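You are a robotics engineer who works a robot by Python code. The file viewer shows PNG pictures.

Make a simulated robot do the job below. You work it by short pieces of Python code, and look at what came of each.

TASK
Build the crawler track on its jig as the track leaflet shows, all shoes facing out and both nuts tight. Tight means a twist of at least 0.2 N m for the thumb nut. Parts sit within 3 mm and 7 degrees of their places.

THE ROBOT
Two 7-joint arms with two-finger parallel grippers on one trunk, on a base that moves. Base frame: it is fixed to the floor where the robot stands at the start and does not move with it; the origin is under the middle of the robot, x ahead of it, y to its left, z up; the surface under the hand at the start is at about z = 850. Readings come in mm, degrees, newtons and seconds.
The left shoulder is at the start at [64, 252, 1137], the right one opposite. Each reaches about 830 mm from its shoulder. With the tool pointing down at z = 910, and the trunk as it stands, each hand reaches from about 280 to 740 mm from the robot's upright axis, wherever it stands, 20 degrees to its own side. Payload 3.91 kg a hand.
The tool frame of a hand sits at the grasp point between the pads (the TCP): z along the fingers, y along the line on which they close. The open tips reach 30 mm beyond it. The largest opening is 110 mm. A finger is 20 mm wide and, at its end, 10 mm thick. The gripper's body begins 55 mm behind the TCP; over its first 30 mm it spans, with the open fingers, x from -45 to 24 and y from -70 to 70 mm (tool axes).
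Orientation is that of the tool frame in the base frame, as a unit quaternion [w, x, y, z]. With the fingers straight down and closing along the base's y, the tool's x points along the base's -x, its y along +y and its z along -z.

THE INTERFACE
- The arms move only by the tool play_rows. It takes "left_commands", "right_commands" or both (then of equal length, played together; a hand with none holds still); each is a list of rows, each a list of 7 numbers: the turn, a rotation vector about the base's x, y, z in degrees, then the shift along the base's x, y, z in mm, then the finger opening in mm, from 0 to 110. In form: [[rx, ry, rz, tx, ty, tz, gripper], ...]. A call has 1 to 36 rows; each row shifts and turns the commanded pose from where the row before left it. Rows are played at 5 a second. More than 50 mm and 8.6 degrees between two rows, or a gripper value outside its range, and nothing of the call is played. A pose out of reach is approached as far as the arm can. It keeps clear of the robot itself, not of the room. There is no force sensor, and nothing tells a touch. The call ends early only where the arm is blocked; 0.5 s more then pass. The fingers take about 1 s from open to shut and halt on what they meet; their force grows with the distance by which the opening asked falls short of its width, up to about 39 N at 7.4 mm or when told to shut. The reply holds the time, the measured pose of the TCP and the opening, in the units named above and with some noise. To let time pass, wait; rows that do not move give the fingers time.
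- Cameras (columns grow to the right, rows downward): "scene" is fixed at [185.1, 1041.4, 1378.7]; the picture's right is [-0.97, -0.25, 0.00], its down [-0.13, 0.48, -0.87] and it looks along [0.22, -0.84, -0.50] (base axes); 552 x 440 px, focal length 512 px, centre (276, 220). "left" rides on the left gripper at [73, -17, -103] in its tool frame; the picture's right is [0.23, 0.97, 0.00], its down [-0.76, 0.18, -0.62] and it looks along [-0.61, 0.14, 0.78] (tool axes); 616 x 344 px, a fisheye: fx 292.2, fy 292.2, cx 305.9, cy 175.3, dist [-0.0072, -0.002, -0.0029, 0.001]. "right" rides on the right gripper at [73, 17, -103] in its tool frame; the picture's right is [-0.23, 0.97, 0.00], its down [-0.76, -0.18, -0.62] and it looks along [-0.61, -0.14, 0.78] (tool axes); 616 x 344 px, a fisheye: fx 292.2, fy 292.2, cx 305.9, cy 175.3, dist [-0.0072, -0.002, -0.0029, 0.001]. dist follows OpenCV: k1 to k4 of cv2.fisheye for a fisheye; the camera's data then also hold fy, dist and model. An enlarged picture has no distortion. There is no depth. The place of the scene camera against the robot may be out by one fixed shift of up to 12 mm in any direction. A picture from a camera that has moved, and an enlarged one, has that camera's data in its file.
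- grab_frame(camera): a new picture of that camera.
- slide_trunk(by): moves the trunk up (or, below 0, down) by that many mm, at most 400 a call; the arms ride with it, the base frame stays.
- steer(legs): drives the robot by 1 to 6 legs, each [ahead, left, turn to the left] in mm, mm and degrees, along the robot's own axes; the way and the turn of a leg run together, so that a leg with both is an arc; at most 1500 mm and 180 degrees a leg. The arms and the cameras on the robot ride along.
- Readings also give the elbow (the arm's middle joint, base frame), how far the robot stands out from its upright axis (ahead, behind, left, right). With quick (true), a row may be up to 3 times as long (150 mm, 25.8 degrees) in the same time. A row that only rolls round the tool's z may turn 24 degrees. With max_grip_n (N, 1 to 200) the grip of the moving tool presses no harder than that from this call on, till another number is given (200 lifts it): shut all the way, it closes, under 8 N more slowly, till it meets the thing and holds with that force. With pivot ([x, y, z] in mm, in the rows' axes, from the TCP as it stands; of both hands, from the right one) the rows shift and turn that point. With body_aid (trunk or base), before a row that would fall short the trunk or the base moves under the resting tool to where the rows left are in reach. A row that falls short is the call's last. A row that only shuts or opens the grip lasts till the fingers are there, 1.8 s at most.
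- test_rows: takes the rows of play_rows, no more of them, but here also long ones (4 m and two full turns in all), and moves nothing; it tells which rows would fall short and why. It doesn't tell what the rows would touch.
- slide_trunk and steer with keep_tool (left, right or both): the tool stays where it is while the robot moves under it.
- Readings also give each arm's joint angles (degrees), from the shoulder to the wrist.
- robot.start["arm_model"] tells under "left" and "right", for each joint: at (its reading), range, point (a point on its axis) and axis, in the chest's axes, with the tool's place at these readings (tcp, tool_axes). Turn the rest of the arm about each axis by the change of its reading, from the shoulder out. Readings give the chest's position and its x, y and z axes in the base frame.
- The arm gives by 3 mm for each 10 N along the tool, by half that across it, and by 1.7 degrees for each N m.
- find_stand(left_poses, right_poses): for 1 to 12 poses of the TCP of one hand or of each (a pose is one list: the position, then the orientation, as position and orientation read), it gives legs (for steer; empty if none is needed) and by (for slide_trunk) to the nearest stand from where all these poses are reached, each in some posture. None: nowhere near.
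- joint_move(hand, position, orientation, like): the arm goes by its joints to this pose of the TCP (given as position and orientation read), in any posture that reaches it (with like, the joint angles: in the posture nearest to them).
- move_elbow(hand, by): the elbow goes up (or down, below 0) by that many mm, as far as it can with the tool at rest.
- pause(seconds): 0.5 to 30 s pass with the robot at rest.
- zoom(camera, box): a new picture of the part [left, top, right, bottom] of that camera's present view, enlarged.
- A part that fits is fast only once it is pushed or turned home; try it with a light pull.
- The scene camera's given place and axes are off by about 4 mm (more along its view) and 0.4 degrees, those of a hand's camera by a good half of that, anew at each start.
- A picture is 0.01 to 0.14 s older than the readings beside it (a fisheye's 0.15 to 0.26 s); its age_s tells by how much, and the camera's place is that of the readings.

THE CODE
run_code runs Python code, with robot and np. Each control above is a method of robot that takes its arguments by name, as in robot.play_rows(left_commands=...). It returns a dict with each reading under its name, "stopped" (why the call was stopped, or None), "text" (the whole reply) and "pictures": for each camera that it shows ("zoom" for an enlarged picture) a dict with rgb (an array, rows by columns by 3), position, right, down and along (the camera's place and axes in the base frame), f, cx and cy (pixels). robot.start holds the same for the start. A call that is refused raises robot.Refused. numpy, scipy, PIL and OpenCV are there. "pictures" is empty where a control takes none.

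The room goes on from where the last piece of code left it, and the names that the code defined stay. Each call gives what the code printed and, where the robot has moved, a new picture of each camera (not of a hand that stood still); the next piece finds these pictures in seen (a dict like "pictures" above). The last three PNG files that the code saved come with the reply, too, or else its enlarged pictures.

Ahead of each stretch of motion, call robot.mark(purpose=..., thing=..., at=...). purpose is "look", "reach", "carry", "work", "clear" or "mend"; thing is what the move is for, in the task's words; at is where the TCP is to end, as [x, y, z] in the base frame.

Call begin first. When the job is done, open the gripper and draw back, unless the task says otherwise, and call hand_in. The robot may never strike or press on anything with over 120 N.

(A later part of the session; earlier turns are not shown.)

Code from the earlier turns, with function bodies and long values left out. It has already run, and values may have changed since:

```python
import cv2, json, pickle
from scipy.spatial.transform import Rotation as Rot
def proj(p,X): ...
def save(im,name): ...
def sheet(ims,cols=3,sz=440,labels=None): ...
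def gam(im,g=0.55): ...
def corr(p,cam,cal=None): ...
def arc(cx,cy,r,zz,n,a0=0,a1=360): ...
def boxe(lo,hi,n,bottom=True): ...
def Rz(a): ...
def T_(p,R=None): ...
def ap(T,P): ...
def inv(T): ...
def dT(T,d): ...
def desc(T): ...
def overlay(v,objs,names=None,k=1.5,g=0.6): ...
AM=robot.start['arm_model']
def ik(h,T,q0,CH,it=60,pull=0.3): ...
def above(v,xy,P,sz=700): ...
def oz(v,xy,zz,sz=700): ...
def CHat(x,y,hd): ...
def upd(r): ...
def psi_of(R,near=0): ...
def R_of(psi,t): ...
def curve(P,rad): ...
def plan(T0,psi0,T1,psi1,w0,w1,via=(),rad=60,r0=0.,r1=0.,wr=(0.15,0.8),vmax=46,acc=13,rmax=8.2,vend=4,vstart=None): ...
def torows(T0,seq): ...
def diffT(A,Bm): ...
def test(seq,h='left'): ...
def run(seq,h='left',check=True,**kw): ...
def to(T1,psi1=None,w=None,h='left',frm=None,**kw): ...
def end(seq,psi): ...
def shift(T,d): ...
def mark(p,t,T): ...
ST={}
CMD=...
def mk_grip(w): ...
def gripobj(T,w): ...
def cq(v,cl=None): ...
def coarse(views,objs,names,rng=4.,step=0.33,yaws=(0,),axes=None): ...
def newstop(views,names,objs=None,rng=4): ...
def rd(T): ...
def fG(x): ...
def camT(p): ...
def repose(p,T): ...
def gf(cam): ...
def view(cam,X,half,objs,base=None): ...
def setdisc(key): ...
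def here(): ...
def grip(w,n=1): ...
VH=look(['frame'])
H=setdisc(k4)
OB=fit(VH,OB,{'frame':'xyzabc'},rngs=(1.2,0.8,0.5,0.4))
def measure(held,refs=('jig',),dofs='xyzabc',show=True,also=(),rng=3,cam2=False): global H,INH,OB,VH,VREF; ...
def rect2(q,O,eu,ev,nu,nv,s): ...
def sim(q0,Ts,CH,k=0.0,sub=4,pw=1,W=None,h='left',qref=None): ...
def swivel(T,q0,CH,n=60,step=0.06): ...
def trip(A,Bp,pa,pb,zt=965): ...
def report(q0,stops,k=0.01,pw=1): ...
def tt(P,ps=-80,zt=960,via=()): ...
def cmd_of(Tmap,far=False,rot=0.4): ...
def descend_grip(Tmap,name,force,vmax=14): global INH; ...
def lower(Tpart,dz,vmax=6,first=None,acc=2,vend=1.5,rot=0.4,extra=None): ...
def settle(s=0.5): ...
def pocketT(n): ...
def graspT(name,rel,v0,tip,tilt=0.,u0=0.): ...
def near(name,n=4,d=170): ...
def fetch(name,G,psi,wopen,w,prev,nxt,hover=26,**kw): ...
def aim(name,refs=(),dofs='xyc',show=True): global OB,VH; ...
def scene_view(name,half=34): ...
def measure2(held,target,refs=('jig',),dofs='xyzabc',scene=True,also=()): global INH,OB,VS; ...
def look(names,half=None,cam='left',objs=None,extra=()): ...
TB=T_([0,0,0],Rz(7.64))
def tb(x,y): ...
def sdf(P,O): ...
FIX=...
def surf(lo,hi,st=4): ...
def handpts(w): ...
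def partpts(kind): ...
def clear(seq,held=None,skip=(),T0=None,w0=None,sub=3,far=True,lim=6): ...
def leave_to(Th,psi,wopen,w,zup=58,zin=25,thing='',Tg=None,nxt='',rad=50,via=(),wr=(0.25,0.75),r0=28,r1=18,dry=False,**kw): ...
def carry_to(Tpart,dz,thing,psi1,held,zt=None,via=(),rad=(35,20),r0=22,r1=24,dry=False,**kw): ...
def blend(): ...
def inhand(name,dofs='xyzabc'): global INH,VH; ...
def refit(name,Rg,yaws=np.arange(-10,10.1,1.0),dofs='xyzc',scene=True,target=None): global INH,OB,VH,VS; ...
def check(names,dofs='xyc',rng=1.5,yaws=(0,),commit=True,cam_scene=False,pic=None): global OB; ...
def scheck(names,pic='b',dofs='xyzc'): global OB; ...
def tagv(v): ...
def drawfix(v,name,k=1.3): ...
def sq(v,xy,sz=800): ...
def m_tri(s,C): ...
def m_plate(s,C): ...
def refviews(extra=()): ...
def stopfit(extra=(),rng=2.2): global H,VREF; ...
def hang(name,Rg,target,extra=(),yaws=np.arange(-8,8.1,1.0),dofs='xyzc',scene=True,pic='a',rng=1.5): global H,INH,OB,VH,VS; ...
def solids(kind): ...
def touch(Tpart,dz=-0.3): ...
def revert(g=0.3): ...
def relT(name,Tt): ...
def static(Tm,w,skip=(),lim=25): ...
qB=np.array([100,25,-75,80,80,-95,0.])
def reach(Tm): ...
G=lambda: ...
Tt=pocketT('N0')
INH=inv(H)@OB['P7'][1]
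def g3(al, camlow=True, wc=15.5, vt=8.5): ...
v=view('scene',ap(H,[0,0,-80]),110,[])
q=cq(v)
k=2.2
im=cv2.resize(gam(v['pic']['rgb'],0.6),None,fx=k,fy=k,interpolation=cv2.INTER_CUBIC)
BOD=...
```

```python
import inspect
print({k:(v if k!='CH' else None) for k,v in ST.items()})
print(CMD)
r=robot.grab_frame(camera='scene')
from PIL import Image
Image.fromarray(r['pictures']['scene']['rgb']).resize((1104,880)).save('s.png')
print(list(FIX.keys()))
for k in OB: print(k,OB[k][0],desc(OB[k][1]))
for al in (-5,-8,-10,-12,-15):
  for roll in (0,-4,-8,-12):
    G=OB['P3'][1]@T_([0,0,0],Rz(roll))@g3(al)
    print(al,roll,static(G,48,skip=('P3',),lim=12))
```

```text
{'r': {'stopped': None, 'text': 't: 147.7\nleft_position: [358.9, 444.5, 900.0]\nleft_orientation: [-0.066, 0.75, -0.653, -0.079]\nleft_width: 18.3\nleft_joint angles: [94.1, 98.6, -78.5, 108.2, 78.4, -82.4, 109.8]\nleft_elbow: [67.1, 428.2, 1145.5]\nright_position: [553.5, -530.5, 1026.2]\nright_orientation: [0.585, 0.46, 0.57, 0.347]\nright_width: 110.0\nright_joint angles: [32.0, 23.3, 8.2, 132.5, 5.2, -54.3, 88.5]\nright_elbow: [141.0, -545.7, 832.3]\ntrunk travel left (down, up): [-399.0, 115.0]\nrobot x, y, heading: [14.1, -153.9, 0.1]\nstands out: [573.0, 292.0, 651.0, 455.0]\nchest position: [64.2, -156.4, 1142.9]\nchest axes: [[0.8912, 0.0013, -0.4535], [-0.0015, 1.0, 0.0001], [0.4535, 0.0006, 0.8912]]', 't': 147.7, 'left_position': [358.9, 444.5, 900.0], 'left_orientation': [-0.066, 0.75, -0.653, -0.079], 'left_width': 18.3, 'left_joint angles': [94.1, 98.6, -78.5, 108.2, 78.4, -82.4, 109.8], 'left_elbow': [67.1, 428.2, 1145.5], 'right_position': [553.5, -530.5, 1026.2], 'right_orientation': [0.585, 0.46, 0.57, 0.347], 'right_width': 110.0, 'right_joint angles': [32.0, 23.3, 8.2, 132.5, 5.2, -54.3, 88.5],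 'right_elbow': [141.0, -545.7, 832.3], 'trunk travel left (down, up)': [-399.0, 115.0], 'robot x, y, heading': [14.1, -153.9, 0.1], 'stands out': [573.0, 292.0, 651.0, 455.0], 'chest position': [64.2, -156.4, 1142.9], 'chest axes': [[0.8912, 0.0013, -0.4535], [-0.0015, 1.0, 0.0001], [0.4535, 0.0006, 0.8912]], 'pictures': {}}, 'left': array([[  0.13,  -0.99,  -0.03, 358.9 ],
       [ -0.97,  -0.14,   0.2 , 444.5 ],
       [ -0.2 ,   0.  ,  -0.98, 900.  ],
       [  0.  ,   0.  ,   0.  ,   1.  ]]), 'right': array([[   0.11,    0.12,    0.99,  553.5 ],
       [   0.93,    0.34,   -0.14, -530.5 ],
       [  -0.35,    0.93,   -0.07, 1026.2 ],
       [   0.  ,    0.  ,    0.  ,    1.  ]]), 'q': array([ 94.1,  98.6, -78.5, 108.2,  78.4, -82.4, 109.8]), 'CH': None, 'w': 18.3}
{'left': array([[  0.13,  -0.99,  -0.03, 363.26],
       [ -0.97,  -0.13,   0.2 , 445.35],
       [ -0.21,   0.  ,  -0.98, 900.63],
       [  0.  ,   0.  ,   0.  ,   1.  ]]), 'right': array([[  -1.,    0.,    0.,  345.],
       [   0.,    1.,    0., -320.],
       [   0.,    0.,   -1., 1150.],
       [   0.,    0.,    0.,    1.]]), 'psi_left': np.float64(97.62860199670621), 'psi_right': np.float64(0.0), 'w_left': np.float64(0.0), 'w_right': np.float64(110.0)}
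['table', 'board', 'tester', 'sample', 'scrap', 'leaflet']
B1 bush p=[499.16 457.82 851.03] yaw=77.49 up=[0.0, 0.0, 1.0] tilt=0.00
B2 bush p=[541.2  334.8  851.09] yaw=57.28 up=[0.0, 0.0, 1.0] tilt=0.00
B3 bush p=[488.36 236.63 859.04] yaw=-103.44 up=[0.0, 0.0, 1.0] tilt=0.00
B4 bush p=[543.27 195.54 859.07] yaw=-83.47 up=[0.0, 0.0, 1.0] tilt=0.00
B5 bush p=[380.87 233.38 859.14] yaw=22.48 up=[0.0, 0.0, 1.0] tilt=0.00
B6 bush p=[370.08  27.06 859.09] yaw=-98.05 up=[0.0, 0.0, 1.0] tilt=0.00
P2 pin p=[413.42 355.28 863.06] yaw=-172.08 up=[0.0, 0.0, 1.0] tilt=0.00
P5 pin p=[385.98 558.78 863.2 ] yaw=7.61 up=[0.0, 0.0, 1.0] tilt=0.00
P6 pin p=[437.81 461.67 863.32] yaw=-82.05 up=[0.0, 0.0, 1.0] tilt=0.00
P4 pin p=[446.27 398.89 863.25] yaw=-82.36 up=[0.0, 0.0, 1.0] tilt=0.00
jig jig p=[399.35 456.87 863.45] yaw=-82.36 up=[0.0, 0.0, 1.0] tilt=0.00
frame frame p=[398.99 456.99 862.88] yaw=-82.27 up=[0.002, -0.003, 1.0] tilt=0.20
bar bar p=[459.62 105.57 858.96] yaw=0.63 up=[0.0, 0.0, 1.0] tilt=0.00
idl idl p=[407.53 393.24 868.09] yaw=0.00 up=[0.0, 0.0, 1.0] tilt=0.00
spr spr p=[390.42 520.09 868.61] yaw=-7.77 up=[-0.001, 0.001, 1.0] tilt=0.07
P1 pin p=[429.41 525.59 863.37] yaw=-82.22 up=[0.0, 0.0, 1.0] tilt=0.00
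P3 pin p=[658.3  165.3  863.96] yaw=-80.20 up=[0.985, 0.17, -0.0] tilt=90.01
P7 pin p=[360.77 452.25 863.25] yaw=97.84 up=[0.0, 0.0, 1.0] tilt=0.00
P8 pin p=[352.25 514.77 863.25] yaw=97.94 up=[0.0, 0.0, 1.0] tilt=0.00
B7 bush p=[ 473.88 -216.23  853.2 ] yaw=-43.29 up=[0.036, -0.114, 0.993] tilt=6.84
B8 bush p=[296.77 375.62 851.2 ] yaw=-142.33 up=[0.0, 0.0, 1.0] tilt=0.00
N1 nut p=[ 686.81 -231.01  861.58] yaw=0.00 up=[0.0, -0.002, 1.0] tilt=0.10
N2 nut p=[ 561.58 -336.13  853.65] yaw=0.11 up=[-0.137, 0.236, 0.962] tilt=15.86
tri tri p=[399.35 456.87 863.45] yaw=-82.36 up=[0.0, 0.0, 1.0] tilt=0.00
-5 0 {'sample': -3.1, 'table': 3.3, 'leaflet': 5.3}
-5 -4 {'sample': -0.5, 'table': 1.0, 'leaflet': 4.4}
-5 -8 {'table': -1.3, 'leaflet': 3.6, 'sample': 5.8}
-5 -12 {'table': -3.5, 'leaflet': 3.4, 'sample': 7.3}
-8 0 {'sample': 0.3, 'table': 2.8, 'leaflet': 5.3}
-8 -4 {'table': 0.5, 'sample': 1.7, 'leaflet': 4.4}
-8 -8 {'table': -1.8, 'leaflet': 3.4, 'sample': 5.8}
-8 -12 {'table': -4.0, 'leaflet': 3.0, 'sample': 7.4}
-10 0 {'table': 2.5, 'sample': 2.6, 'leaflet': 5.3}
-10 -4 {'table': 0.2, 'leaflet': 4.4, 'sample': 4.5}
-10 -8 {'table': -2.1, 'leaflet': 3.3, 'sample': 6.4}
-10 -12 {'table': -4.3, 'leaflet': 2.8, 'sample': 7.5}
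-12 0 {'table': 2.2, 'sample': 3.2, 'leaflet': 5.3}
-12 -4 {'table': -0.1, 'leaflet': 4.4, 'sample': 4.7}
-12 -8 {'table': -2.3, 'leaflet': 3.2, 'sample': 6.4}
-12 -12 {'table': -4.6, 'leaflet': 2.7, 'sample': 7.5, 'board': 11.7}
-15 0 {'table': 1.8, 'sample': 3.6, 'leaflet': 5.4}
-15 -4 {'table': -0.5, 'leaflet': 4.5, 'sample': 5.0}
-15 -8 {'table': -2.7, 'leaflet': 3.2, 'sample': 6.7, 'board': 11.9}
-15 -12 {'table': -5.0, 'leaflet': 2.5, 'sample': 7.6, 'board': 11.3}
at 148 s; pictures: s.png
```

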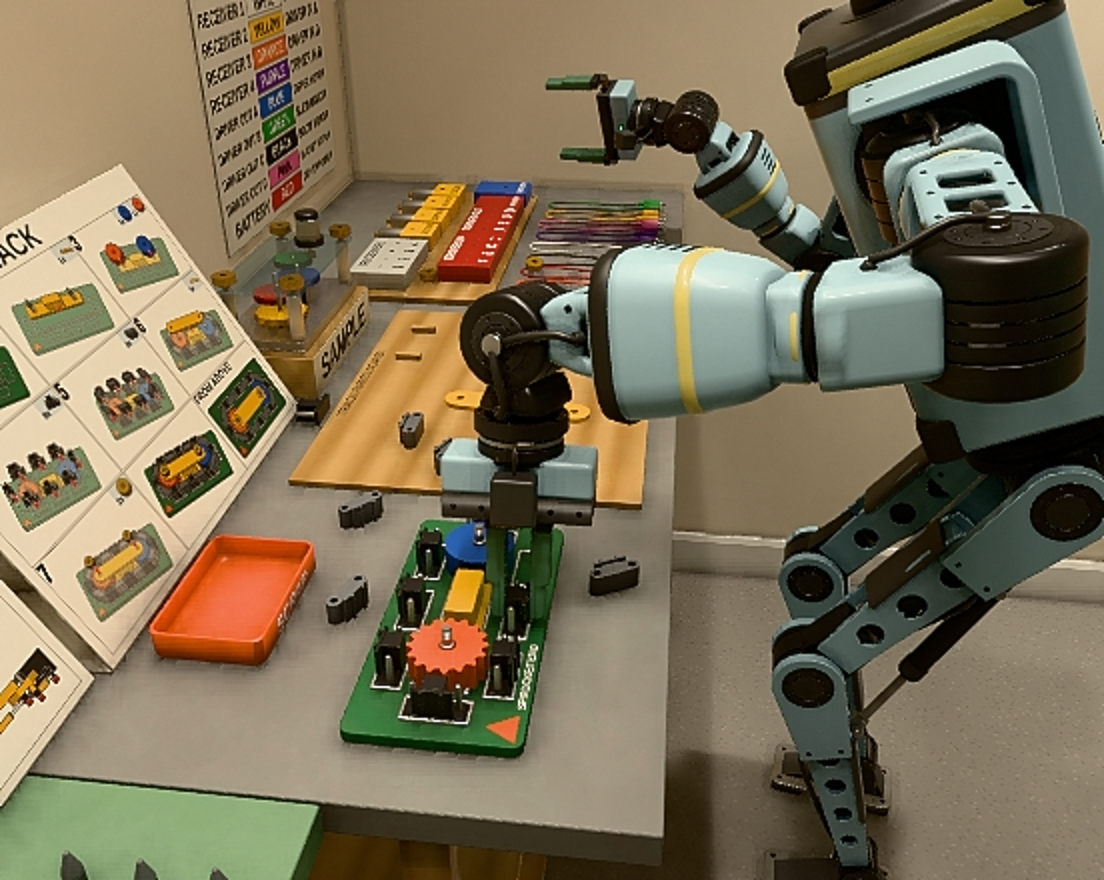

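```python
print(solids('pin'))
print(FIX['sample'],FIX['leaflet'])
def worst(Tm,w,k):
    Ph=handpts(w);P=ap(Tm,Ph);T,O=FIX[k] if k in FIX else (OB[k][1],solids(OB[k][0]));d=sdf(ap(inv(T),P),O);i=d.argmin();return round(float(d[i]),1),Ph[i].round(0).tolist(),P[i].round(0).tolist()
for al in (-12,-15,-18,-22):
  for wc,vt in ((16.5,6),(17.5,6)):
    G=OB['P3'][1]@g3(al,True,wc,vt)
    print(al,wc,vt,[(k,worst(G,46,k)) for k in ('sample','leaflet','table')],'own',worst(G,46,'P3')[0],worst(G,37.2,'P3'))
```

```text
[('b', [-22, -6.5, 0], [22, 10.5, np.float64(4.4833316491800534)]), ('b', [-8, -6.5, np.float64(4.4833316491800534)], [8, 8, np.float64(27.450088545918103)]), ('b', [-14.5, 8, np.float64(4.4833316491800534)], [14.5, 10.5, np.float64(27.450088545918103)]), ('b', [-8.5, 10.5, np.float64(4.4833316491800534)], [-5.5, 13, np.float64(27.450088545918103)]), ('c', -16.0, 0, 2.5, np.float64(4.4833316491800534), np.float64(22.104639488666752)), ('b', [5.5, 10.5, np.float64(4.4833316491800534)], [8.5, 13, np.float64(27.450088545918103)]), ('c', 16.0, 0, 2.5, np.float64(4.4833316491800534), np.float64(22.104639488666752))]
(array([[ 0.99, -0.13,  0.  ,  0.  ],
       [ 0.13,  0.99,  0.  ,  0.  ],
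       [ 0.  ,  0.  ,  1.  ,  0.  ],
       [ 0.  ,  0.  ,  0.  ,  1.  ]]), [('b', [699, -186, 851], [815, 35, 903]), ('b', [706, -178, 898], [808, 28, 917]), ('b', [706, -178, 962], [808, 28, 973]), ('c', 718.4, 13.4, 13, 900, 986), ('c', 719.2, -163.2, 13, 900, 986), ('c', 748, -140, 16, 950, 1012)]) (array([[  0.54,  -0.13,  -0.83, 697.75],
       [  0.07,   0.99,  -0.11,  93.6 ],
       [  0.84,   0.  ,   0.54, 851.3 ],
       [  0.  ,   0.  ,   0.  ,   1.  ]]), [('b', [0, 57, -6], [330, 900, 1])])
-12 16.5 6 [('sample', (4.2, [-11.0, -38.0, 3.0], [687.0, 132.0, 887.0])), ('leaflet', (5.5, [-10.0, -23.0, 30.0], [689.0, 147.0, 860.0])), ('table', (4.7, [10.0, -33.0, 30.0], [672.0, 134.0, 856.0]))] own 1.2 (0.1, [3.0, 19.0, 23.0], [668.0, 186.0, 864.0])
-12 17.5 6 [('sample', (3.8, [-26.0, -57.0, -55.0], [694.0, 114.0, 947.0])), ('leaflet', (4.7, [-10.0, -23.0, 30.0], [690.0, 147.0, 860.0])), ('table', (4.7, [10.0, -33.0, 30.0], [673.0, 134.0, 856.0]))] own 2.0 (0.1, [3.0, 19.0, 23.0], [669.0, 186.0, 864.0])
-15 16.5 6 [('sample', (4.4, [-11.0, -38.0, 3.0], [686.0, 132.0, 887.0])), ('leaflet', (5.6, [-10.0, -23.0, 30.0], [690.0, 147.0, 861.0])), ('table', (4.2, [10.0, -33.0, 30.0], [672.0, 134.0, 856.0]))] own 1.1 (0.1, [3.0, -19.0, 23.0], [674.0, 149.0, 864.0])
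-15 17.5 6 [('sample', (4.2, [-11.0, -38.0, 3.0], [687.0, 132.0, 887.0])), ('leaflet', (4.9, [-10.0, -23.0, 30.0], [691.0, 148.0, 861.0])), ('table', (4.2, [10.0, -33.0, 30.0], [673.0, 134.0, 856.0]))] own 1.7 (0.1, [3.0, -19.0, 23.0], [675.0, 149.0, 864.0])
-18 16.5 6 [('sample', (4.9, [-11.0, -38.0, 3.0], [685.0, 131.0, 887.0])), ('leaflet', (5.8, [-10.0, -23.0, 30.0], [690.0, 147.0, 861.0])), ('table', (3.8, [10.0, -33.0, 30.0], [673.0, 134.0, 855.0]))] own 1.0 (0.1, [3.0, 19.0, 23.0], [668.0, 186.0, 864.0])
-18 17.5 6 [('sample', (4.5, [-11.0, -38.0, 3.0], [686.0, 131.0, 887.0])), ('leaflet', (5.0, [-10.0, -23.0, 30.0], [691.0, 148.0, 861.0])), ('table', (3.8, [10.0, -33.0, 30.0], [674.0, 134.0, 855.0]))] own 1.3 (0.1, [3.0, 19.0, 23.0], [669.0, 186.0, 864.0])
-22 16.5 6 [('sample', (5.9, [-11.0, -38.0, 3.0], [683.0, 131.0, 888.0])), ('leaflet', (6.1, [-10.0, -23.0, 30.0], [690.0, 147.0, 862.0])), ('table', (3.3, [10.0, -33.0, 30.0], [673.0, 134.0, 855.0]))] own 1.0 (-0.2, [10.0, -19.0, 13.0], [665.0, 148.0, 870.0])
-22 17.5 6 [('sample', (5.2, [-11.0, -38.0, 3.0], [684.0, 131.0, 888.0])), ('leaflet', (5.3, [-10.0, -23.0, 30.0], [691.0, 148.0, 862.0])), ('table', (3.3, [10.0, -33.0, 30.0], [674.0, 135.0, 855.0]))] own 1.0 (-0.2, [10.0, -19.0, 13.0], [666.0, 148.0, 870.0])
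at 148 s; pictures: none, as the robot has not moved
```

```python
r=robot.zoom(camera='scene',box=[100,100,230,230])
Image.fromarray(r['pictures']['zoom']['rgb']).save('s.png');print(r['pictures']['zoom']['rgb'].shape)
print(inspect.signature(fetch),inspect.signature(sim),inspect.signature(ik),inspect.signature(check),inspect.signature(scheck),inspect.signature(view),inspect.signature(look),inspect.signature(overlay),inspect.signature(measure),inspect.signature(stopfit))
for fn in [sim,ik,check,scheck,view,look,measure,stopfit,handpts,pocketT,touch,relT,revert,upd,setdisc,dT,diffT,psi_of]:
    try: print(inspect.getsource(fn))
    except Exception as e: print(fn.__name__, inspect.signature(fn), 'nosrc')
```

```text
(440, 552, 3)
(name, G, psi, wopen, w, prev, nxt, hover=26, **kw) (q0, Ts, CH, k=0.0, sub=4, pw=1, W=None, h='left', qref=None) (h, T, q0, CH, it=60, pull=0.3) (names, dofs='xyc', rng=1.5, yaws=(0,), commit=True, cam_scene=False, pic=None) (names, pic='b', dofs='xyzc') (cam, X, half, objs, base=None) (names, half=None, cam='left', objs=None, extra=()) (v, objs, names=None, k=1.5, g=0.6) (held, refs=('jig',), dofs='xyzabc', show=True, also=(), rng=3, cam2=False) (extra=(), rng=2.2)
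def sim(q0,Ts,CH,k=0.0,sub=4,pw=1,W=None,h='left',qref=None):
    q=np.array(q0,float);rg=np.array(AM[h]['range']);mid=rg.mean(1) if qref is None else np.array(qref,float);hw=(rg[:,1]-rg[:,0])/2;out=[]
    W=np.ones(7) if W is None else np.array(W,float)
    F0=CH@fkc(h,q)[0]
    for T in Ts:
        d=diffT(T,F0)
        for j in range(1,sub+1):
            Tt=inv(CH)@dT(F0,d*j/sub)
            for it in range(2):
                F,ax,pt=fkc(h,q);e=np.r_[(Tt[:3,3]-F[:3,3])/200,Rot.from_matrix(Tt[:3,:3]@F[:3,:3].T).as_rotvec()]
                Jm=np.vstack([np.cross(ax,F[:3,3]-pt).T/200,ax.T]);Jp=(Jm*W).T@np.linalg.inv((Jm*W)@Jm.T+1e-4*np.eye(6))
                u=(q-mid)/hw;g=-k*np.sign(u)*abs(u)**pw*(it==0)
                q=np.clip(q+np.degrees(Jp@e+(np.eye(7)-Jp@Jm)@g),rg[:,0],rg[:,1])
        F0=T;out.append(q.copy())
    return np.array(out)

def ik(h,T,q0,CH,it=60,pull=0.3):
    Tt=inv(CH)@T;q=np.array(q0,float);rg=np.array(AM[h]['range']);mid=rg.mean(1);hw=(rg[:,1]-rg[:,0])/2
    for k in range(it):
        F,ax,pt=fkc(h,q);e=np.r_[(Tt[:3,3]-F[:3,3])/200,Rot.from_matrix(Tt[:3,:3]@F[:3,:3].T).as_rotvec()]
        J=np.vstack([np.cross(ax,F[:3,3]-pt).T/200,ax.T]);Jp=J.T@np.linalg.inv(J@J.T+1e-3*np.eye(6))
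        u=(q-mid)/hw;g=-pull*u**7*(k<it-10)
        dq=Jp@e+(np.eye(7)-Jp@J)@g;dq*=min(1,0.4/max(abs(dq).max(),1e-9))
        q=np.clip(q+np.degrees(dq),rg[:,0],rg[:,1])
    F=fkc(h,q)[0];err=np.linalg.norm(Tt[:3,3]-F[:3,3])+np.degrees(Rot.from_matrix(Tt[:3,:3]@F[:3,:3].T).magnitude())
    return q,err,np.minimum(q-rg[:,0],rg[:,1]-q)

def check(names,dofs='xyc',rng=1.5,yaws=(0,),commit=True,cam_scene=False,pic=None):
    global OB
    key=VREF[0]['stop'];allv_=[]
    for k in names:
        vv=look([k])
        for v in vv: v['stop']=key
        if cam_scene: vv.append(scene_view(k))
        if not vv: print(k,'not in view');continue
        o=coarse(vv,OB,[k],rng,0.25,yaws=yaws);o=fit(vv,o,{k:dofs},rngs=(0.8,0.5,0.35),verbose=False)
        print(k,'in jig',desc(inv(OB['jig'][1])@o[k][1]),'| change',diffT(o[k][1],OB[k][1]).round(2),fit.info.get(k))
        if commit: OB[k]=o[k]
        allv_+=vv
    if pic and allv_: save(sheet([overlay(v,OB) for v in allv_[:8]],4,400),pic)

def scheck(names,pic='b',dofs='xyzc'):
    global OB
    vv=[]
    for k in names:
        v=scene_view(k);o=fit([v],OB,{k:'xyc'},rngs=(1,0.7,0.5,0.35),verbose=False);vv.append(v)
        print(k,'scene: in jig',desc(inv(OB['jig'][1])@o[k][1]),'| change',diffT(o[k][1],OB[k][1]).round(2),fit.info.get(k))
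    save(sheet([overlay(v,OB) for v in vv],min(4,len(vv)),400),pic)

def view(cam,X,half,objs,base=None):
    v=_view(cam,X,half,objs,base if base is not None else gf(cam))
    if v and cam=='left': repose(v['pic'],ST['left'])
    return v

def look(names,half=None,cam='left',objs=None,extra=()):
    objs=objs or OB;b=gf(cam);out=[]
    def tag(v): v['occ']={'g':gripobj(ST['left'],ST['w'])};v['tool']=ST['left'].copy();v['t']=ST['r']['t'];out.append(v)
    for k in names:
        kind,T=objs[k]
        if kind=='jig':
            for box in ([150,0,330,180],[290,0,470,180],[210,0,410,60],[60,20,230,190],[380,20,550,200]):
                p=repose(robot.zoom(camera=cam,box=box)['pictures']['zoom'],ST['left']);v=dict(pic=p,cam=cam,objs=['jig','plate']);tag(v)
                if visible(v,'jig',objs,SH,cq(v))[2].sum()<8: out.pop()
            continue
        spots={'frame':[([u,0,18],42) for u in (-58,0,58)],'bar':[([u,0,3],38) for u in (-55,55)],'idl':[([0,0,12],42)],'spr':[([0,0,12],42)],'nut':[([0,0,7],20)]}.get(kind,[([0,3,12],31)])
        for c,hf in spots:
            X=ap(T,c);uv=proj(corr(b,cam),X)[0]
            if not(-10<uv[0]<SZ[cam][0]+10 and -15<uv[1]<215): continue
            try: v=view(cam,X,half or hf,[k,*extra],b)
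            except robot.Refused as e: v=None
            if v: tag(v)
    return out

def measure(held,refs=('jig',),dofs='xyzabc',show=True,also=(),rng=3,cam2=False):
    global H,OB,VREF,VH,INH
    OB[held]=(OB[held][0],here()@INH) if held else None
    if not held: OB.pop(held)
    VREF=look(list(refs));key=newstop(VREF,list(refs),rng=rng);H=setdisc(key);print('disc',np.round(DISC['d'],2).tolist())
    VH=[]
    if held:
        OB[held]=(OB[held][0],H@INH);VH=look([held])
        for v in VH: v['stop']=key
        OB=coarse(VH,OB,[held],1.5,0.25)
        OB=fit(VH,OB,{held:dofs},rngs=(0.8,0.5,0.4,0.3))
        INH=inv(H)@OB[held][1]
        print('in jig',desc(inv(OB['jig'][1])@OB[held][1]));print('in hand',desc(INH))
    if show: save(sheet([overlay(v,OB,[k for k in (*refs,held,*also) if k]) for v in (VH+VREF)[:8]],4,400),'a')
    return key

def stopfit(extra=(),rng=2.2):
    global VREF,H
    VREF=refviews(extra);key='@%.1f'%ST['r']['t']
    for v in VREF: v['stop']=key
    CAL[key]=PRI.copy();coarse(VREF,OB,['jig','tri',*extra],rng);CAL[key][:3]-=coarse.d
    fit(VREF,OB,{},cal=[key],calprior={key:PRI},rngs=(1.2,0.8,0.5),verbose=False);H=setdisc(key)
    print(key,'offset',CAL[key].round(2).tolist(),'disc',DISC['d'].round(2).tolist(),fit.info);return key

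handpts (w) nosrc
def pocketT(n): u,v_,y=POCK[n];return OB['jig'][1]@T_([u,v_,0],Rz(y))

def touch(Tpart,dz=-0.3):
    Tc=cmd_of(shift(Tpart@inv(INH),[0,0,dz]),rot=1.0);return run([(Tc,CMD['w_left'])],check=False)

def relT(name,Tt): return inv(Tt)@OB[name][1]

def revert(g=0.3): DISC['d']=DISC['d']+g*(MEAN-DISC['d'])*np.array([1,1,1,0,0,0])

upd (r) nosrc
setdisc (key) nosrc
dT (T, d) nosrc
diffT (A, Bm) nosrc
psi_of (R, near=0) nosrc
at 148 s; pictures: s.png
```

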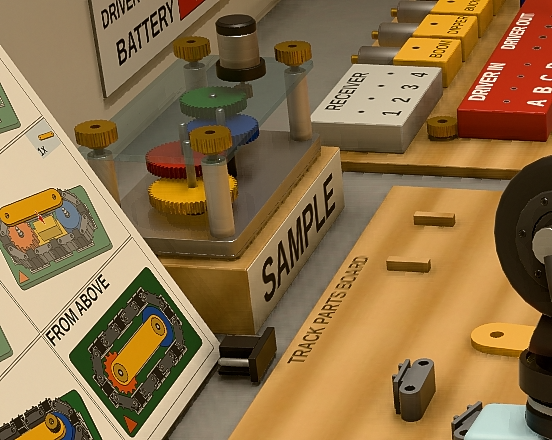

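```python
AL=-13
G=lambda: OB['P3'][1]@g3(AL,True,16.5,7)
print(psi_of(G()[:3,:3],10),reach(G()))
fetch('P3',G,10,29,46,'pin link','pin link',hover=30,dry=True,zin=30)
for yw in (10,20,30):
  for xx,yy in ((335,440),(335,480)):
    for res_ in (14,):
        Tp=TB@T_([xx,yy,851.3],Rz(-90+yw))
        # tilt toward the shoe about the outer bottom edge
        Tp=Tp@T_([0,10.5,0],Rot.from_euler('x',-res_,degrees=True).as_matrix())@T_([0,-10.5,0],np.eye(3))
        Tg=Tp@g3(AL,True,16.5,7)
        OBs=OB['P3'];OB['P3']=('pin',TB@T_([xx,yy,851.3],Rz(-90+yw)));G2=graspT('P3',-90,0,8);OB['P3']=OBs
        print(yw,xx,yy,Tg[:3,3].round(0),Tg[:3,2].round(2),static(Tg,50,skip=('P3',),lim=20),reach(Tg),'| regrip',psi_of(G2[:3,:3],-150)[0].round(0),reach(G2))
```

```text
(np.float64(9.793995804710761), array([ 0.04, -0.22,  0.  ])) ([107, 40, -83, 71, 74, -78, 41], 0.0)
clearance (mm,row of 16): {'hand-P7': (2.3, 2), 'hand-frame': (3.8, 2)}
10 335 440 [256. 475. 870.] [ 0.95  0.3  -0.02] {'table': 7.9} ([136, 146, -138, 111, 51, 26, 7], 0.0) | regrip -162.0 ([16, 131, -53, 106, 146, -32, 162], 0.0)
10 335 480 [250. 515. 870.] [ 0.95  0.3  -0.02] {'table': 7.9} ([134, 141, -137, 103, 50, 31, 13], 0.0) | regrip -162.0 ([21, 126, -55, 97, 142, -38, 160], 0.0)
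20 335 440 [257. 472. 870.] [ 0.89  0.46 -0.02] {'table': 7.9} ([94, 113, -138, 116, -74, -73, 159], 0.0) | regrip -152.0 ([91, 112, -84, 106, 95, -70, -160], 0.0)
20 335 480 [252. 512. 870.] [ 0.89  0.46 -0.02] {'table': 7.9} ([66, 106, -119, 110, -69, -81, 170], 0.0) | regrip -152.0 ([16, 128, -54, 97, 149, -36, 165], 0.0)
30 335 440 [259. 469. 870.] [ 0.79  0.61 -0.02] {'table': -3.3} ([62, 103, -114, 121, -56, -90, 157], 0.0) | regrip -142.0 ([89, 113, -83, 106, 95, -70, -150], 0.0)
30 335 480 [253. 509. 870.] [ 0.79  0.61 -0.02] {'table': -3.3} ([74, 106, -123, 115, -58, -82, 161], 0.0) | regrip -142.0 ([93, 111, -85, 97, 97, -72, -157], 0.0)
at 148 s; pictures: scene
```

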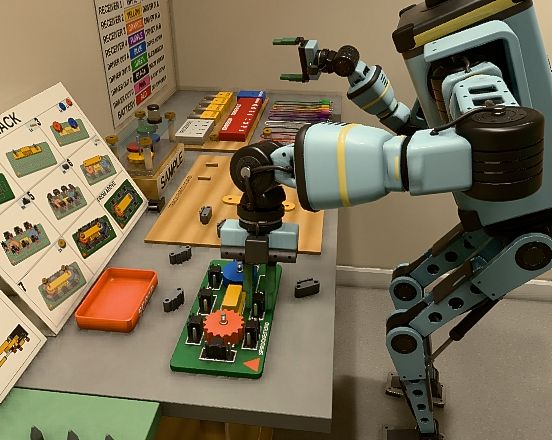

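```python
print(AM['left']['range']);print(solids('idl'));print(qB)
Tt=pocketT('N+');print(desc(Tt))
def gl(lam,v0=0.,wc=15.):
    # tool in link frame, leaning lam toward the inner side, camera on the inner/base side; pad axis passes (v0,wc)
    return g3(90-lam,True,0,0)
def g4(al,edge_w,tipw=6.0):
    # al: angle of the tool from +v toward -w; the finger's base-side edge crosses the pin axis at w=edge_w; its lowest corner is at w=tipw
    a=np.radians(al);zt=np.array([0,np.cos(a),-np.sin(a)]);xt=np.array([0,-np.sin(a),-np.cos(a)])
    R=np.stack([xt,np.cross(zt,xt),zt],1);c=np.array([0,0,edge_w])+zt*(edge_w-tipw)/np.sin(a)
    return T_(c-10*xt-30*zt,R)
for lam in (-10,0,15,20,25,30,35):
    al=90-lam
    if lam>=15:
        ew=max(26.2-10.5/np.tan(np.radians(lam)),-20);g=g4(al,ew,6.0)
    else: g=g3(al,True,8,0)
    Tg=Tt@g
    q0=ST['q'].copy();q0[6]=-160
    q,e,m=ik('left',cmd_of(Tg,far=True),q0,ST['CH'],80)
    print(lam,g[:3,3].round(1),static(Tg,37,skip=('P3',),lim=9),static(Tg,43,skip=('P3',),lim=4),q.round(0),round(e,1),m.min().round(0))
```

```text
[[-66.0, 170.0], [-23.0, 147.0], [-147.0, 147.0], [2.0, 144.0], [-164.0, 164.0], [-115.0, 115.0], [-172.0, 172.0]]
[('c', 0, 0, np.float64(28.692883206870043), 0, np.float64(21.406567865243506))]
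[100.  25. -75.  80.  80. -95.   0.]
p=[369.55 388.3  863.45] yaw=97.64 up=[0.0, 0.0, 1.0] tilt=0.00
-10 [ 0.   5.2 37.5] {'idl': 5.2, 'jig': 6.5} {} [  81.  105.  -69.  117.   87.  -64. -157.] 0.0 15.0
0 [ 0. -0. 38.] {'idl': 5.0, 'jig': 8.2, 'P2': 8.9} {} [  84.   98.  -68.  110.   90.  -79. -159.] 0.0 13.0
15 [ 0.  -3.2 37.6] {'idl': 4.8, 'jig': 6.2} {} [  94.   88.  -75.  100.   93.  -97. -161.] 0.0 11.0
20 [ 0.  -4.  37.6] {'idl': 4.6, 'jig': 6.2} {} [ 102.   85.  -83.   96.   94. -101. -161.] 0.0 11.0
25 [ 0.  -4.7 37.4] {'idl': 4.4, 'jig': 6.2} {} [ 110.   83.  -92.   92.   96. -105. -162.] 0.0 10.0
30 [ 0.  -5.2 37. ] {'idl': 3.7, 'jig': 6.2} {} [ 115.   80. -100.   88.   98. -107. -163.] 0.0 8.0
35 [ 0.  -5.4 36.3] {'idl': 3.2, 'jig': 6.2} {} [ 118.   77. -105.   84.  101. -110. -164.] 0.0 5.0
at 148 s; pictures: none, as the robot has not moved
```

```python
fetch('P3',G,10,29,46,'pin link','pin link',hover=32,zin=30)
settle()
print(ST['q'],desc(ST['left']))
aim('P3',dofs='xyc')
print(desc(OB['P3'][1]))
```

```text
clearance (mm,row of 16): {'hand-P7': (2.3, 2), 'hand-frame': (3.8, 2)}
t=148.3 n=1 meas-cmd [-4.06, -0.95, -1.73, -0.1, 0.18, -0.27] w 28.8 psi 98 q [94, 99, -79, 108, 78, -82, 109]
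t=152.0 n=16 meas-cmd [-4.18, -2.56, -2.15, -0.09, -0.16, -0.11] w 46.5 psi 10 q [106, 42, -78, 75, 72, -83, 42]
[105.6  42.  -77.5  75.4  72.  -82.9  42.3] p=[661.3 164.1 915.7] yaw=-170.17 up=[0.224, 0.037, -0.974] tilt=166.87
@152.5 offset [-0.22, 1.05, 0.75, 0.0, 0.01, -0.0] {'P3': ['l 145/167 0.06']}
disc [-4.61, -1.01, -1.4, -0.11, -0.15, 0.01]
P3 p=[658.31 165.28 863.96] yaw=-80.12 up=[0.985, 0.172, -0.0] tilt=90.01 | l 148/167 0.06
moved by [ 0.01 -0.02  0.   -0.    0.    0.08]
p=[658.31 165.28 863.96] yaw=-80.12 up=[0.985, 0.172, -0.0] tilt=90.01
at 152 s; pictures: scene, left, a.png
```

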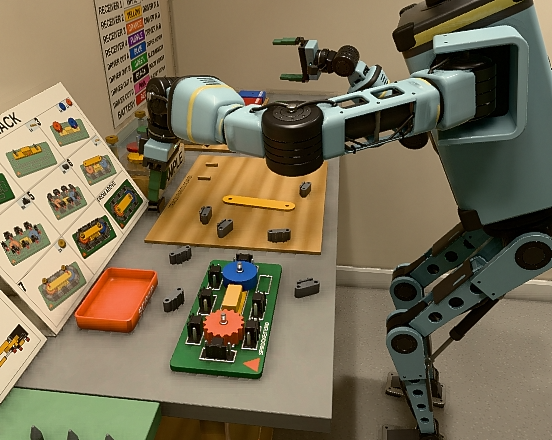

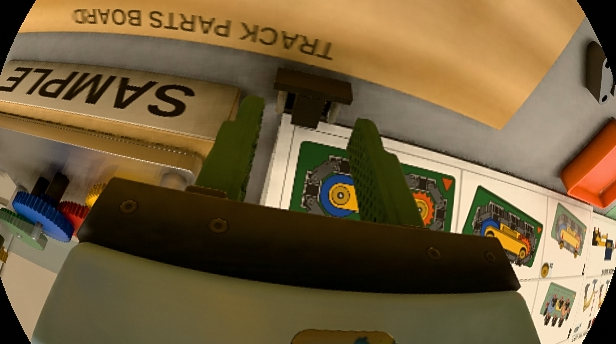

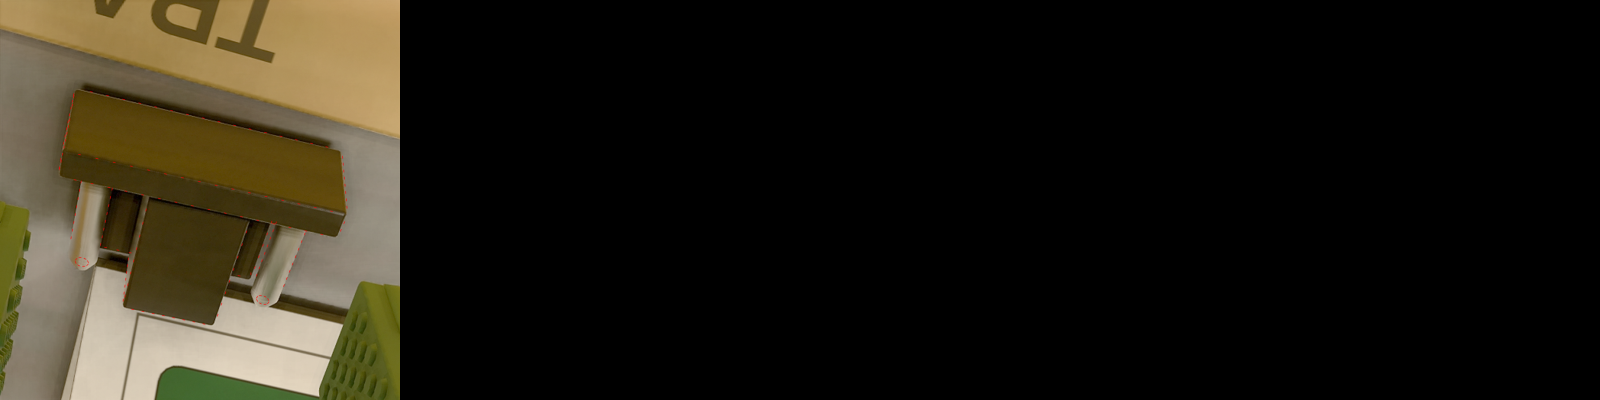

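```python
import cv2
from PIL import ImageDraw
key=VREF[0]['stop']
def drawsegs(cam,box,segs,name,scale=2):
    p=robot.zoom(camera=cam,box=box)['pictures']['zoom']
    im=Image.fromarray(p['rgb']);im=im.resize((im.width*scale,im.height*scale));d=ImageDraw.Draw(im)
    if cam=='left':
        repose(p,ST['left']);c=corr(p,cam);Tm=ST['left']@inv(H)
    else: c=corr(p,cam);Tm=np.eye(4)
    for a,b in segs:
        P=ap(Tm,np.linspace(a,b,30));uv=proj(c,P)*scale
        for u in uv: d.ellipse([u[0]-1,u[1]-1,u[0]+1,u[1]+1],fill=(255,0,255))
    im.save(name)
def boxsegs(T,lo,hi):
    S=[]
    for ax in range(3):
        o=[i for i in range(3) if i!=ax]
        for a in (lo[o[0]],hi[o[0]]):
            for b in (lo[o[1]],hi[o[1]]):
                p=np.zeros(3);q=np.zeros(3);p[o[0]]=q[o[0]]=a;p[o[1]]=q[o[1]]=b;p[ax]=lo[ax];q[ax]=hi[ax];S.append((ap(T,p),ap(T,q)))
    return S
segs=boxsegs(FIX['sample'][0],[699,-40,851],[760,35,903])+boxsegs(FIX['leaflet'][0],[0,57,-6],[60,160,1])
drawsegs('left',[150,30,420,200],segs,'a.png')
print(FIX['board'])
```

```text
(array([[ 0.99, -0.13,  0.  ,  0.  ],
       [ 0.13,  0.99,  0.  ,  0.  ],
       [ 0.  ,  0.  ,  1.  ,  0.  ],
       [ 0.  ,  0.  ,  0.  ,  1.  ]]), [('b', [326, -212, 851], [666, 216, 859.1])])
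at 152 s; pictures: a.png
```

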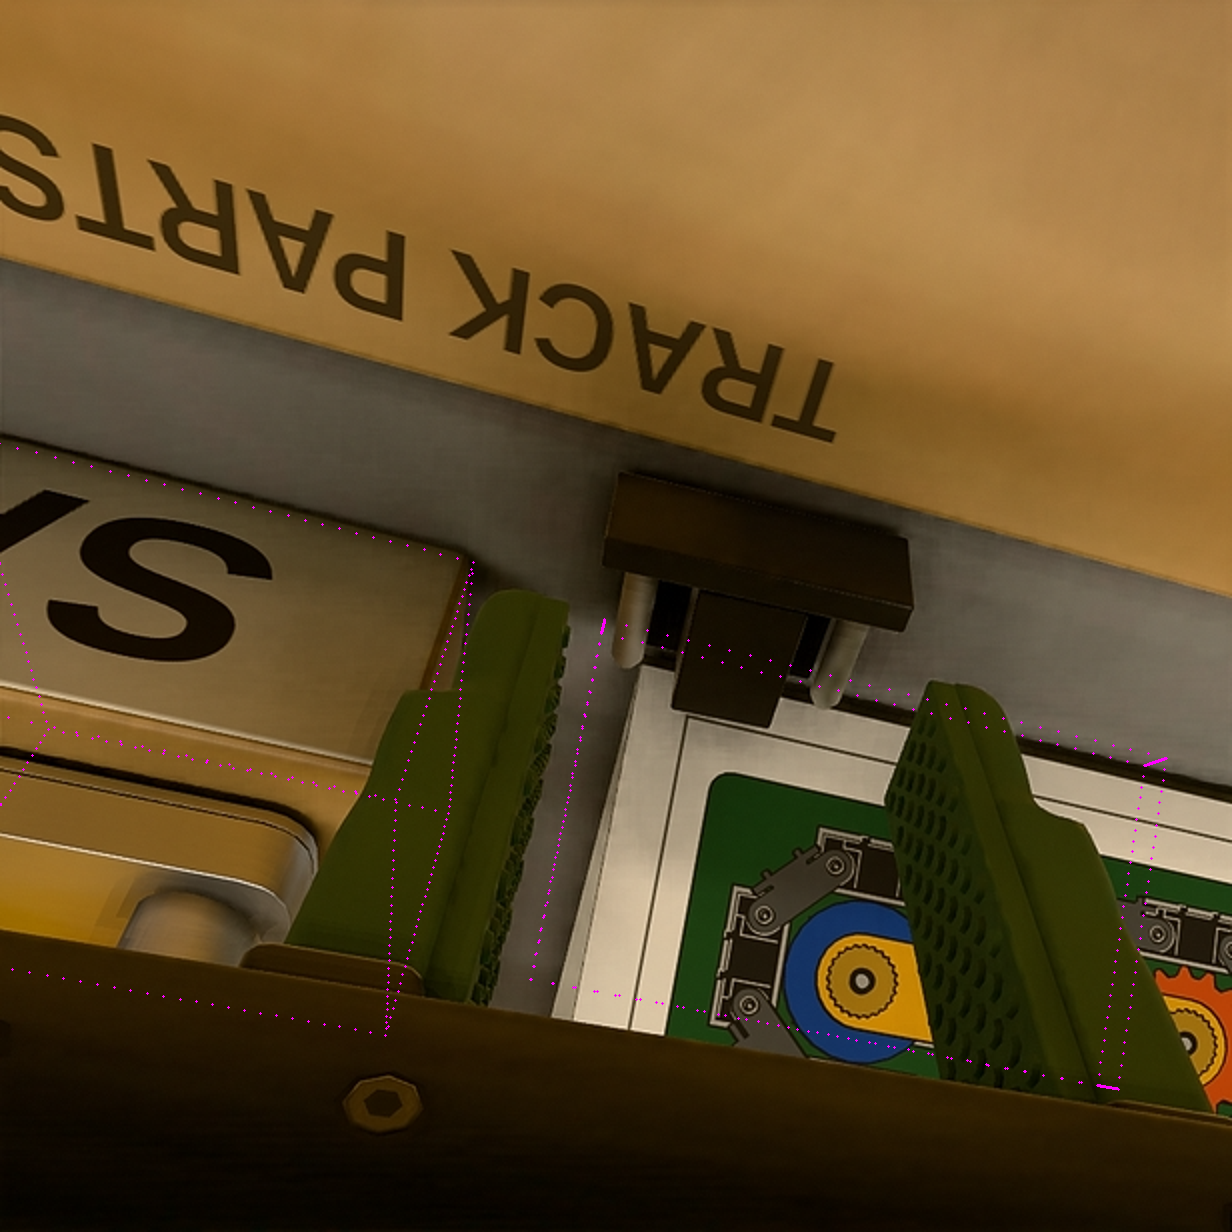

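```python
G=lambda: OB['P3'][1]@g3(-13.5,True,17.8,7)
print(static(G(),46.5,skip=('P3',),lim=12))
descend_grip(G(),'P3',26)
print(ST['w']);o=inhand('P3')
save(sheet([overlay(v,o) for v in VH],2,500),'a')
```

```text
{'table': 3.5, 'sample': 4.0, 'leaflet': 4.1}
t=154.4 n=5 meas-cmd [-3.67, -1.21, -2.11, -0.07, -0.18, -0.16] w 35.6 psi 10 q [103, 40, -78, 72, 70, -79, 41]
35.6
in hand p=[16.87 -0.17 20.02] yaw=-90.22 up=[-0.972, 0.006, 0.236] tilt=76.33 | change [-0.44 -0.17  1.17 -0.53  0.17 -0.22] {'P3': ['l 131/141 0.05']}
at 154 s; pictures: scene, left, a.png
```

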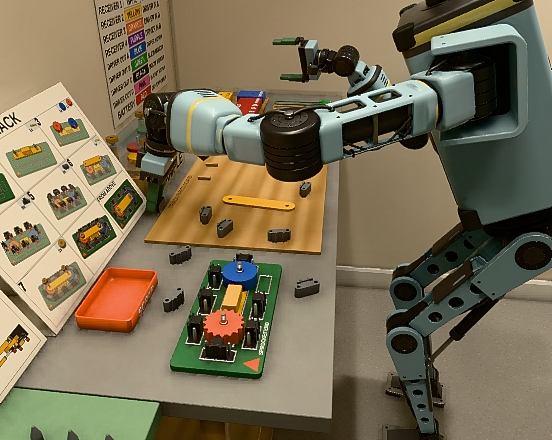

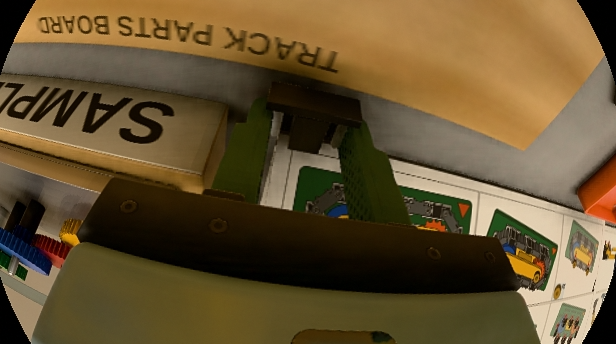

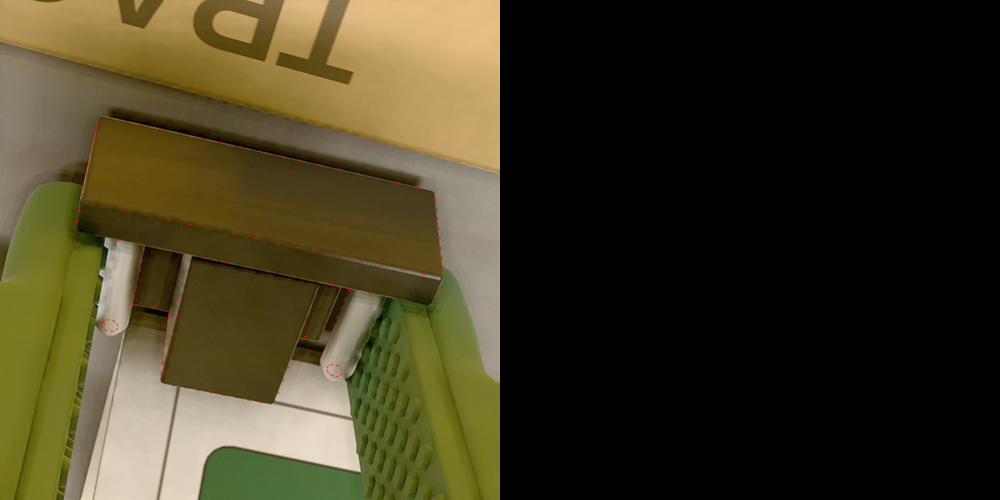

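```python
R0=OB['P3'][1][:3,:3].copy();INH1=INH.copy()
def lying(x,y,psi,z=859.1):
    R=np.stack([[np.sin(np.radians(psi)),-np.cos(np.radians(psi)),0],[0,0,-1],[np.cos(np.radians(psi)),np.sin(np.radians(psi)),0]],1)
    return T_(np.array([x,y,z+12.7])-R[:,2]*14,R)
def upr(x,y,psi,z=859.1): return T_([x,y,z],Rz(psi-90))
g2=g4(45,9.5,6.3);g3_=g3(90,True,9,0)
print(g2.round(1),(inv(g2)).round(1))
def interp(A,B,n):
    d=diffT(B,A);return [dT(A,d*i/n) for i in range(1,n+1)]
def chain(S1,S2,p1,p2):
    A=[ST['left'],lying(*S1,p1)@inv(INH1),lying(*S1,p1)@g2,upr(*S2,p2)@g2,upr(*S2,p2)@g3_,pocketT('N+')@g3_]
    q=ST['q'];out=[];rg=np.array(AM['left']['range']);mm=[]
    for a,b in zip(A[:-1],A[1:]):
        qs=sim(q,interp(a,b,8),ST['CH'],k=0.01,pw=3,sub=2);q=qs[-1];out.append(q.round(0).astype(int).tolist());mm.append(np.minimum(qs-rg[:,0],rg[:,1]-qs).min().round(0))
    return A,out,mm
for S1,S2 in (((595,110),(595,110)),((595,240),(595,240)),((590,130),(440,265)),((600,245),(600,245))):
    for p1,p2 in ((-70,-70),(-90,-90),(-110,-110),(-130,-110),(-110,-90)):
        A,out,mm=chain(S1,S2,p1,p2)
        print(S1,S2,p1,p2,mm,out[1],out[2],out[4],[static(a,50,skip=('P3','board'),lim=14) for a in A[1:5]])
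```

```text
[[  0.   -1.    0.    0. ]
 [ -0.7   0.    0.7 -10.9]
 [ -0.7  -0.   -0.7  34.6]
 [  0.    0.    0.    1. ]] [[-0.  -0.7 -0.7 16.7]
 [-1.  -0.  -0.  -0. ]
 [ 0.   0.7 -0.7 32.2]
 [ 0.   0.   0.   1. ]]
(595, 110) (595, 110) -70 -70 [np.float64(35.0), np.float64(0.0), np.float64(5.0), np.float64(24.0), np.float64(13.0)] [110, 13, -101, 56, 71, -115, -29] [86, 58, -64, 89, 108, -57, -53] [100, 98, -83, 111, 89, -81, -159] [{'board': 4.3, 'table': 12.1}, {'board': -3.5, 'table': 3.2}, {'board': 6.3, 'B3': 12.9}, {'board': 9.0}]
(595, 110) (595, 110) -90 -90 [np.float64(31.0), np.float64(2.0), np.float64(8.0), np.float64(24.0), np.float64(13.0)] [111, 20, -102, 75, 62, -113, -36] [89, 50, -64, 74, 115, -76, -76] [100, 98, -83, 111, 89, -80, -159] [{'board': 4.3, 'table': 12.1}, {'board': -3.5, 'table': 3.2}, {'board': 6.3}, {'board': 9.0}]
(595, 110) (595, 110) -110 -110 [np.float64(26.0), np.float64(7.0), np.float64(12.0), np.float64(24.0), np.float64(13.0)] [110, 27, -101, 91, 52, -108, -46] [95, 40, -67, 57, 116, -93, -96] [100, 98, -83, 111, 89, -80, -159] [{'board': 4.3, 'table': 12.1}, {'board': -3.5, 'table': 3.2, 'bar': 12.3}, {'board': 6.3}, {'board': 9.0}]
(595, 110) (595, 110) -130 -110 [np.float64(22.0), np.float64(13.0), np.float64(18.0), np.float64(24.0), np.float64(13.0)] [108, 35, -99, 104, 41, -102, -59] [95, 40, -67, 57, 116, -93, -96] [100, 98, -82, 111, 89, -80, -159] [{'board': 4.3, 'table': 12.1}, {'board': -3.5, 'table': 3.2, 'bar': 12.1}, {'board': 6.3}, {'board': 9.0}]
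(595, 110) (595, 110) -110 -90 [np.float64(26.0), np.float64(7.0), np.float64(12.0), np.float64(24.0), np.float64(13.0)] [110, 27, -101, 91, 52, -108, -46] [89, 50, -63, 74, 115, -76, -76] [100, 98, -82, 111, 89, -80, -159] [{'board': 4.3, 'table': 12.1}, {'board': -3.5, 'table': 3.2, 'bar': 12.3}, {'board': 6.3}, {'board': 9.0}]
(595, 240) (595, 240) -70 -70 [np.float64(33.0), np.float64(2.0), np.float64(7.0), np.float64(25.0), np.float64(13.0)] [109, 29, -98, 63, 62, -113, -39] [85, 63, -62, 73, 120, -69, -74] [97, 98, -80, 111, 89, -80, -159] [{'board': 4.3, 'table': 12.1}, {'board': -3.5, 'table': 3.2, 'sample': 4.7, 'B4': 9.3}, {'board': 6.3}, {'board': 9.0}]
(595, 240) (595, 240) -90 -90 [np.float64(28.0), np.float64(6.0), np.float64(12.0), np.float64(25.0), np.float64(13.0)] [108, 37, -97, 81, 53, -109, -47] [92, 53, -63, 54, 119, -89, -94] [97, 98, -80, 111, 89, -80, -159] [{'board': 4.3, 'table': 12.1}, {'board': -3.5, 'B4': 0.3, 'table': 3.2}, {'board': 6.3}, {'board': 9.0}]
(595, 240) (595, 240) -110 -110 [np.float64(23.0), np.float64(13.0), np.float64(7.0), np.float64(12.0), np.float64(13.0)] [106, 45, -96, 96, 43, -102, -58] [101, 38, -69, 26, 113, -108, -119] [98, 98, -81, 111, 89, -80, -159] [{'board': 4.3, 'table': 12.1}, {'board': -3.5, 'table': 3.2, 'B4': 4.8}, {'board': 6.3}, {'board': 9.0}]
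(595, 240) (595, 240) -130 -110 [np.float64(19.0), np.float64(23.0), np.float64(7.0), np.float64(12.0), np.float64(13.0)] [102, 54, -92, 107, 34, -92, -73] [101, 38, -69, 26, 113, -108, -119] [98, 98, -81, 111, 89, -80, -159] [{'board': 4.3, 'table': 12.1}, {'board': -3.5, 'table': 3.2, 'B4': 12.9}, {'board': 6.3}, {'board': 9.0}]
(595, 240) (595, 240) -110 -90 [np.float64(23.0), np.float64(13.0), np.float64(18.0), np.float64(25.0), np.float64(13.0)] [106, 45, -96, 96, 43, -102, -58] [92, 53, -64, 54, 119, -89, -94] [97, 98, -80, 111, 89, -80, -159] [{'board': 4.3, 'table': 12.1}, {'board': -3.5, 'table': 3.2, 'B4': 4.8}, {'board': 6.3}, {'board': 9.0}]
(590, 130) (440, 265) -70 -70 [np.float64(35.0), np.float64(0.0), np.float64(4.0), np.float64(28.0), np.float64(13.0)] [110, 17, -101, 60, 70, -115, -29] [88, 92, -81, 103, 134, -54, -82] [93, 98, -76, 111, 89, -79, -159] [{'board': 4.3, 'table': 12.1}, {'board': -3.5, 'table': 3.2}, {'idl': -3.6, 'frame': 3.9, 'board': 6.3, 'B5': 9.1, 'B3': 9.4}, {'board': 9.0, 'B5': 9.1}]
(590, 130) (440, 265) -90 -90 [np.float64(31.0), np.float64(2.0), np.float64(7.0), np.float64(29.0), np.float64(13.0)] [110, 23, -101, 78, 61, -113, -37] [89, 84, -78, 92, 133, -73, -95] [95, 98, -78, 111, 89, -80, -159] [{'board': 4.3, 'table': 12.1}, {'board': -3.5, 'table': 3.2, 'bar': 12.7}, {'idl': -3.6, 'P4': -2.7, 'frame': -2.4, 'B5': 6.1, 'board': 6.3, 'B3': 9.3}, {'board': 9.0, 'B3': 10.9, 'B5': 11.8}]
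(590, 130) (440, 265) -110 -110 [np.float64(26.0), np.float64(7.0), np.float64(12.0), np.float64(27.0), np.float64(13.0)] [110, 30, -100, 93, 51, -108, -47] [93, 75, -78, 83, 129, -90, -107] [97, 98, -80, 111, 89, -80, -159] [{'board': 4.3, 'table': 12.1}, {'board': -3.5, 'table': 3.2, 'bar': 10.7}, {'P4': -0.0, 'board': 6.3, 'B3': 12.0}, {'board': 9.0, 'B3': 12.0}]
(590, 130) (440, 265) -130 -110 [np.float64(22.0), np.float64(14.0), np.float64(19.0), np.float64(27.0), np.float64(13.0)] [107, 38, -98, 106, 39, -101, -61] [92, 75, -78, 83, 129, -90, -107] [96, 98, -79, 111, 89, -80, -159] [{'board': 4.3, 'table': 12.1}, {'board': -3.5, 'table': 3.2}, {'P4': -0.0, 'board': 6.3, 'B3': 12.0}, {'board': 9.0, 'B3': 12.0}]
(590, 130) (440, 265) -110 -90 [np.float64(26.0), np.float64(7.0), np.float64(12.0), np.float64(29.0), np.float64(13.0)] [110, 30, -100, 93, 51, -108, -47] [89, 84, -78, 92, 133, -73, -95] [95, 98, -78, 111, 89, -80, -159] [{'board': 4.3, 'table': 12.1}, {'board': -3.5, 'table': 3.2, 'bar': 10.7}, {'idl': -3.6, 'P4': -2.7, 'frame': -2.4, 'B5': 6.1, 'board': 6.3, 'B3': 9.3}, {'board': 9.0, 'B3': 10.9, 'B5': 11.8}]
(600, 245) (600, 245) -70 -70 [np.float64(33.0), np.float64(3.0), np.float64(8.0), np.float64(25.0), np.float64(13.0)] [109, 29, -98, 61, 62, -112, -40] [86, 62, -61, 70, 120, -70, -75] [97, 98, -80, 111, 89, -80, -159] [{'board': 4.3, 'table': 12.1}, {'board': -3.5, 'sample': -0.4, 'table': 3.2}, {'board': 6.3}, {'board': 9.0}]
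(600, 245) (600, 245) -90 -90 [np.float64(28.0), np.float64(7.0), np.float64(12.0), np.float64(25.0), np.float64(13.0)] [109, 37, -98, 79, 53, -108, -48] [93, 51, -63, 50, 119, -90, -95] [97, 98, -80, 111, 89, -80, -159] [{'board': 4.3, 'table': 12.1}, {'board': -3.5, 'table': 3.2, 'B4': 6.5}, {'board': 6.3}, {'board': 9.0}]
(600, 245) (600, 245) -110 -110 [np.float64(23.0), np.float64(13.0), np.float64(4.0), np.float64(10.0), np.float64(13.0)] [106, 45, -96, 94, 43, -102, -59] [104, 32, -70, 13, 110, -111, -126] [97, 98, -80, 111, 89, -80, -159] [{'board': 4.3, 'table': 12.1}, {'board': -3.5, 'table': 3.2, 'B4': 9.8}, {'board': 6.3}, {'board': 9.0}]
(600, 245) (600, 245) -130 -110 [np.float64(19.0), np.float64(23.0), np.float64(4.0), np.float64(11.0), np.float64(13.0)] [102, 54, -92, 105, 34, -91, -73] [104, 32, -70, 13, 111, -111, -126] [97, 98, -80, 111, 89, -80, -159] [{'board': 4.3, 'table': 12.1}, {'board': -3.5, 'table': 3.2}, {'board': 6.3}, {'board': 9.0}]
(600, 245) (600, 245) -110 -90 [np.float64(23.0), np.float64(13.0), np.float64(18.0), np.float64(25.0), np.float64(13.0)] [106, 45, -96, 94, 43, -102, -59] [93, 51, -63, 50, 119, -90, -95] [97, 98, -80, 111, 89, -80, -159] [{'board': 4.3, 'table': 12.1}, {'board': -3.5, 'table': 3.2, 'B4': 9.8}, {'board': 6.3}, {'board': 9.0}]
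at 154 s; pictures: none, as the robot has not moved
```

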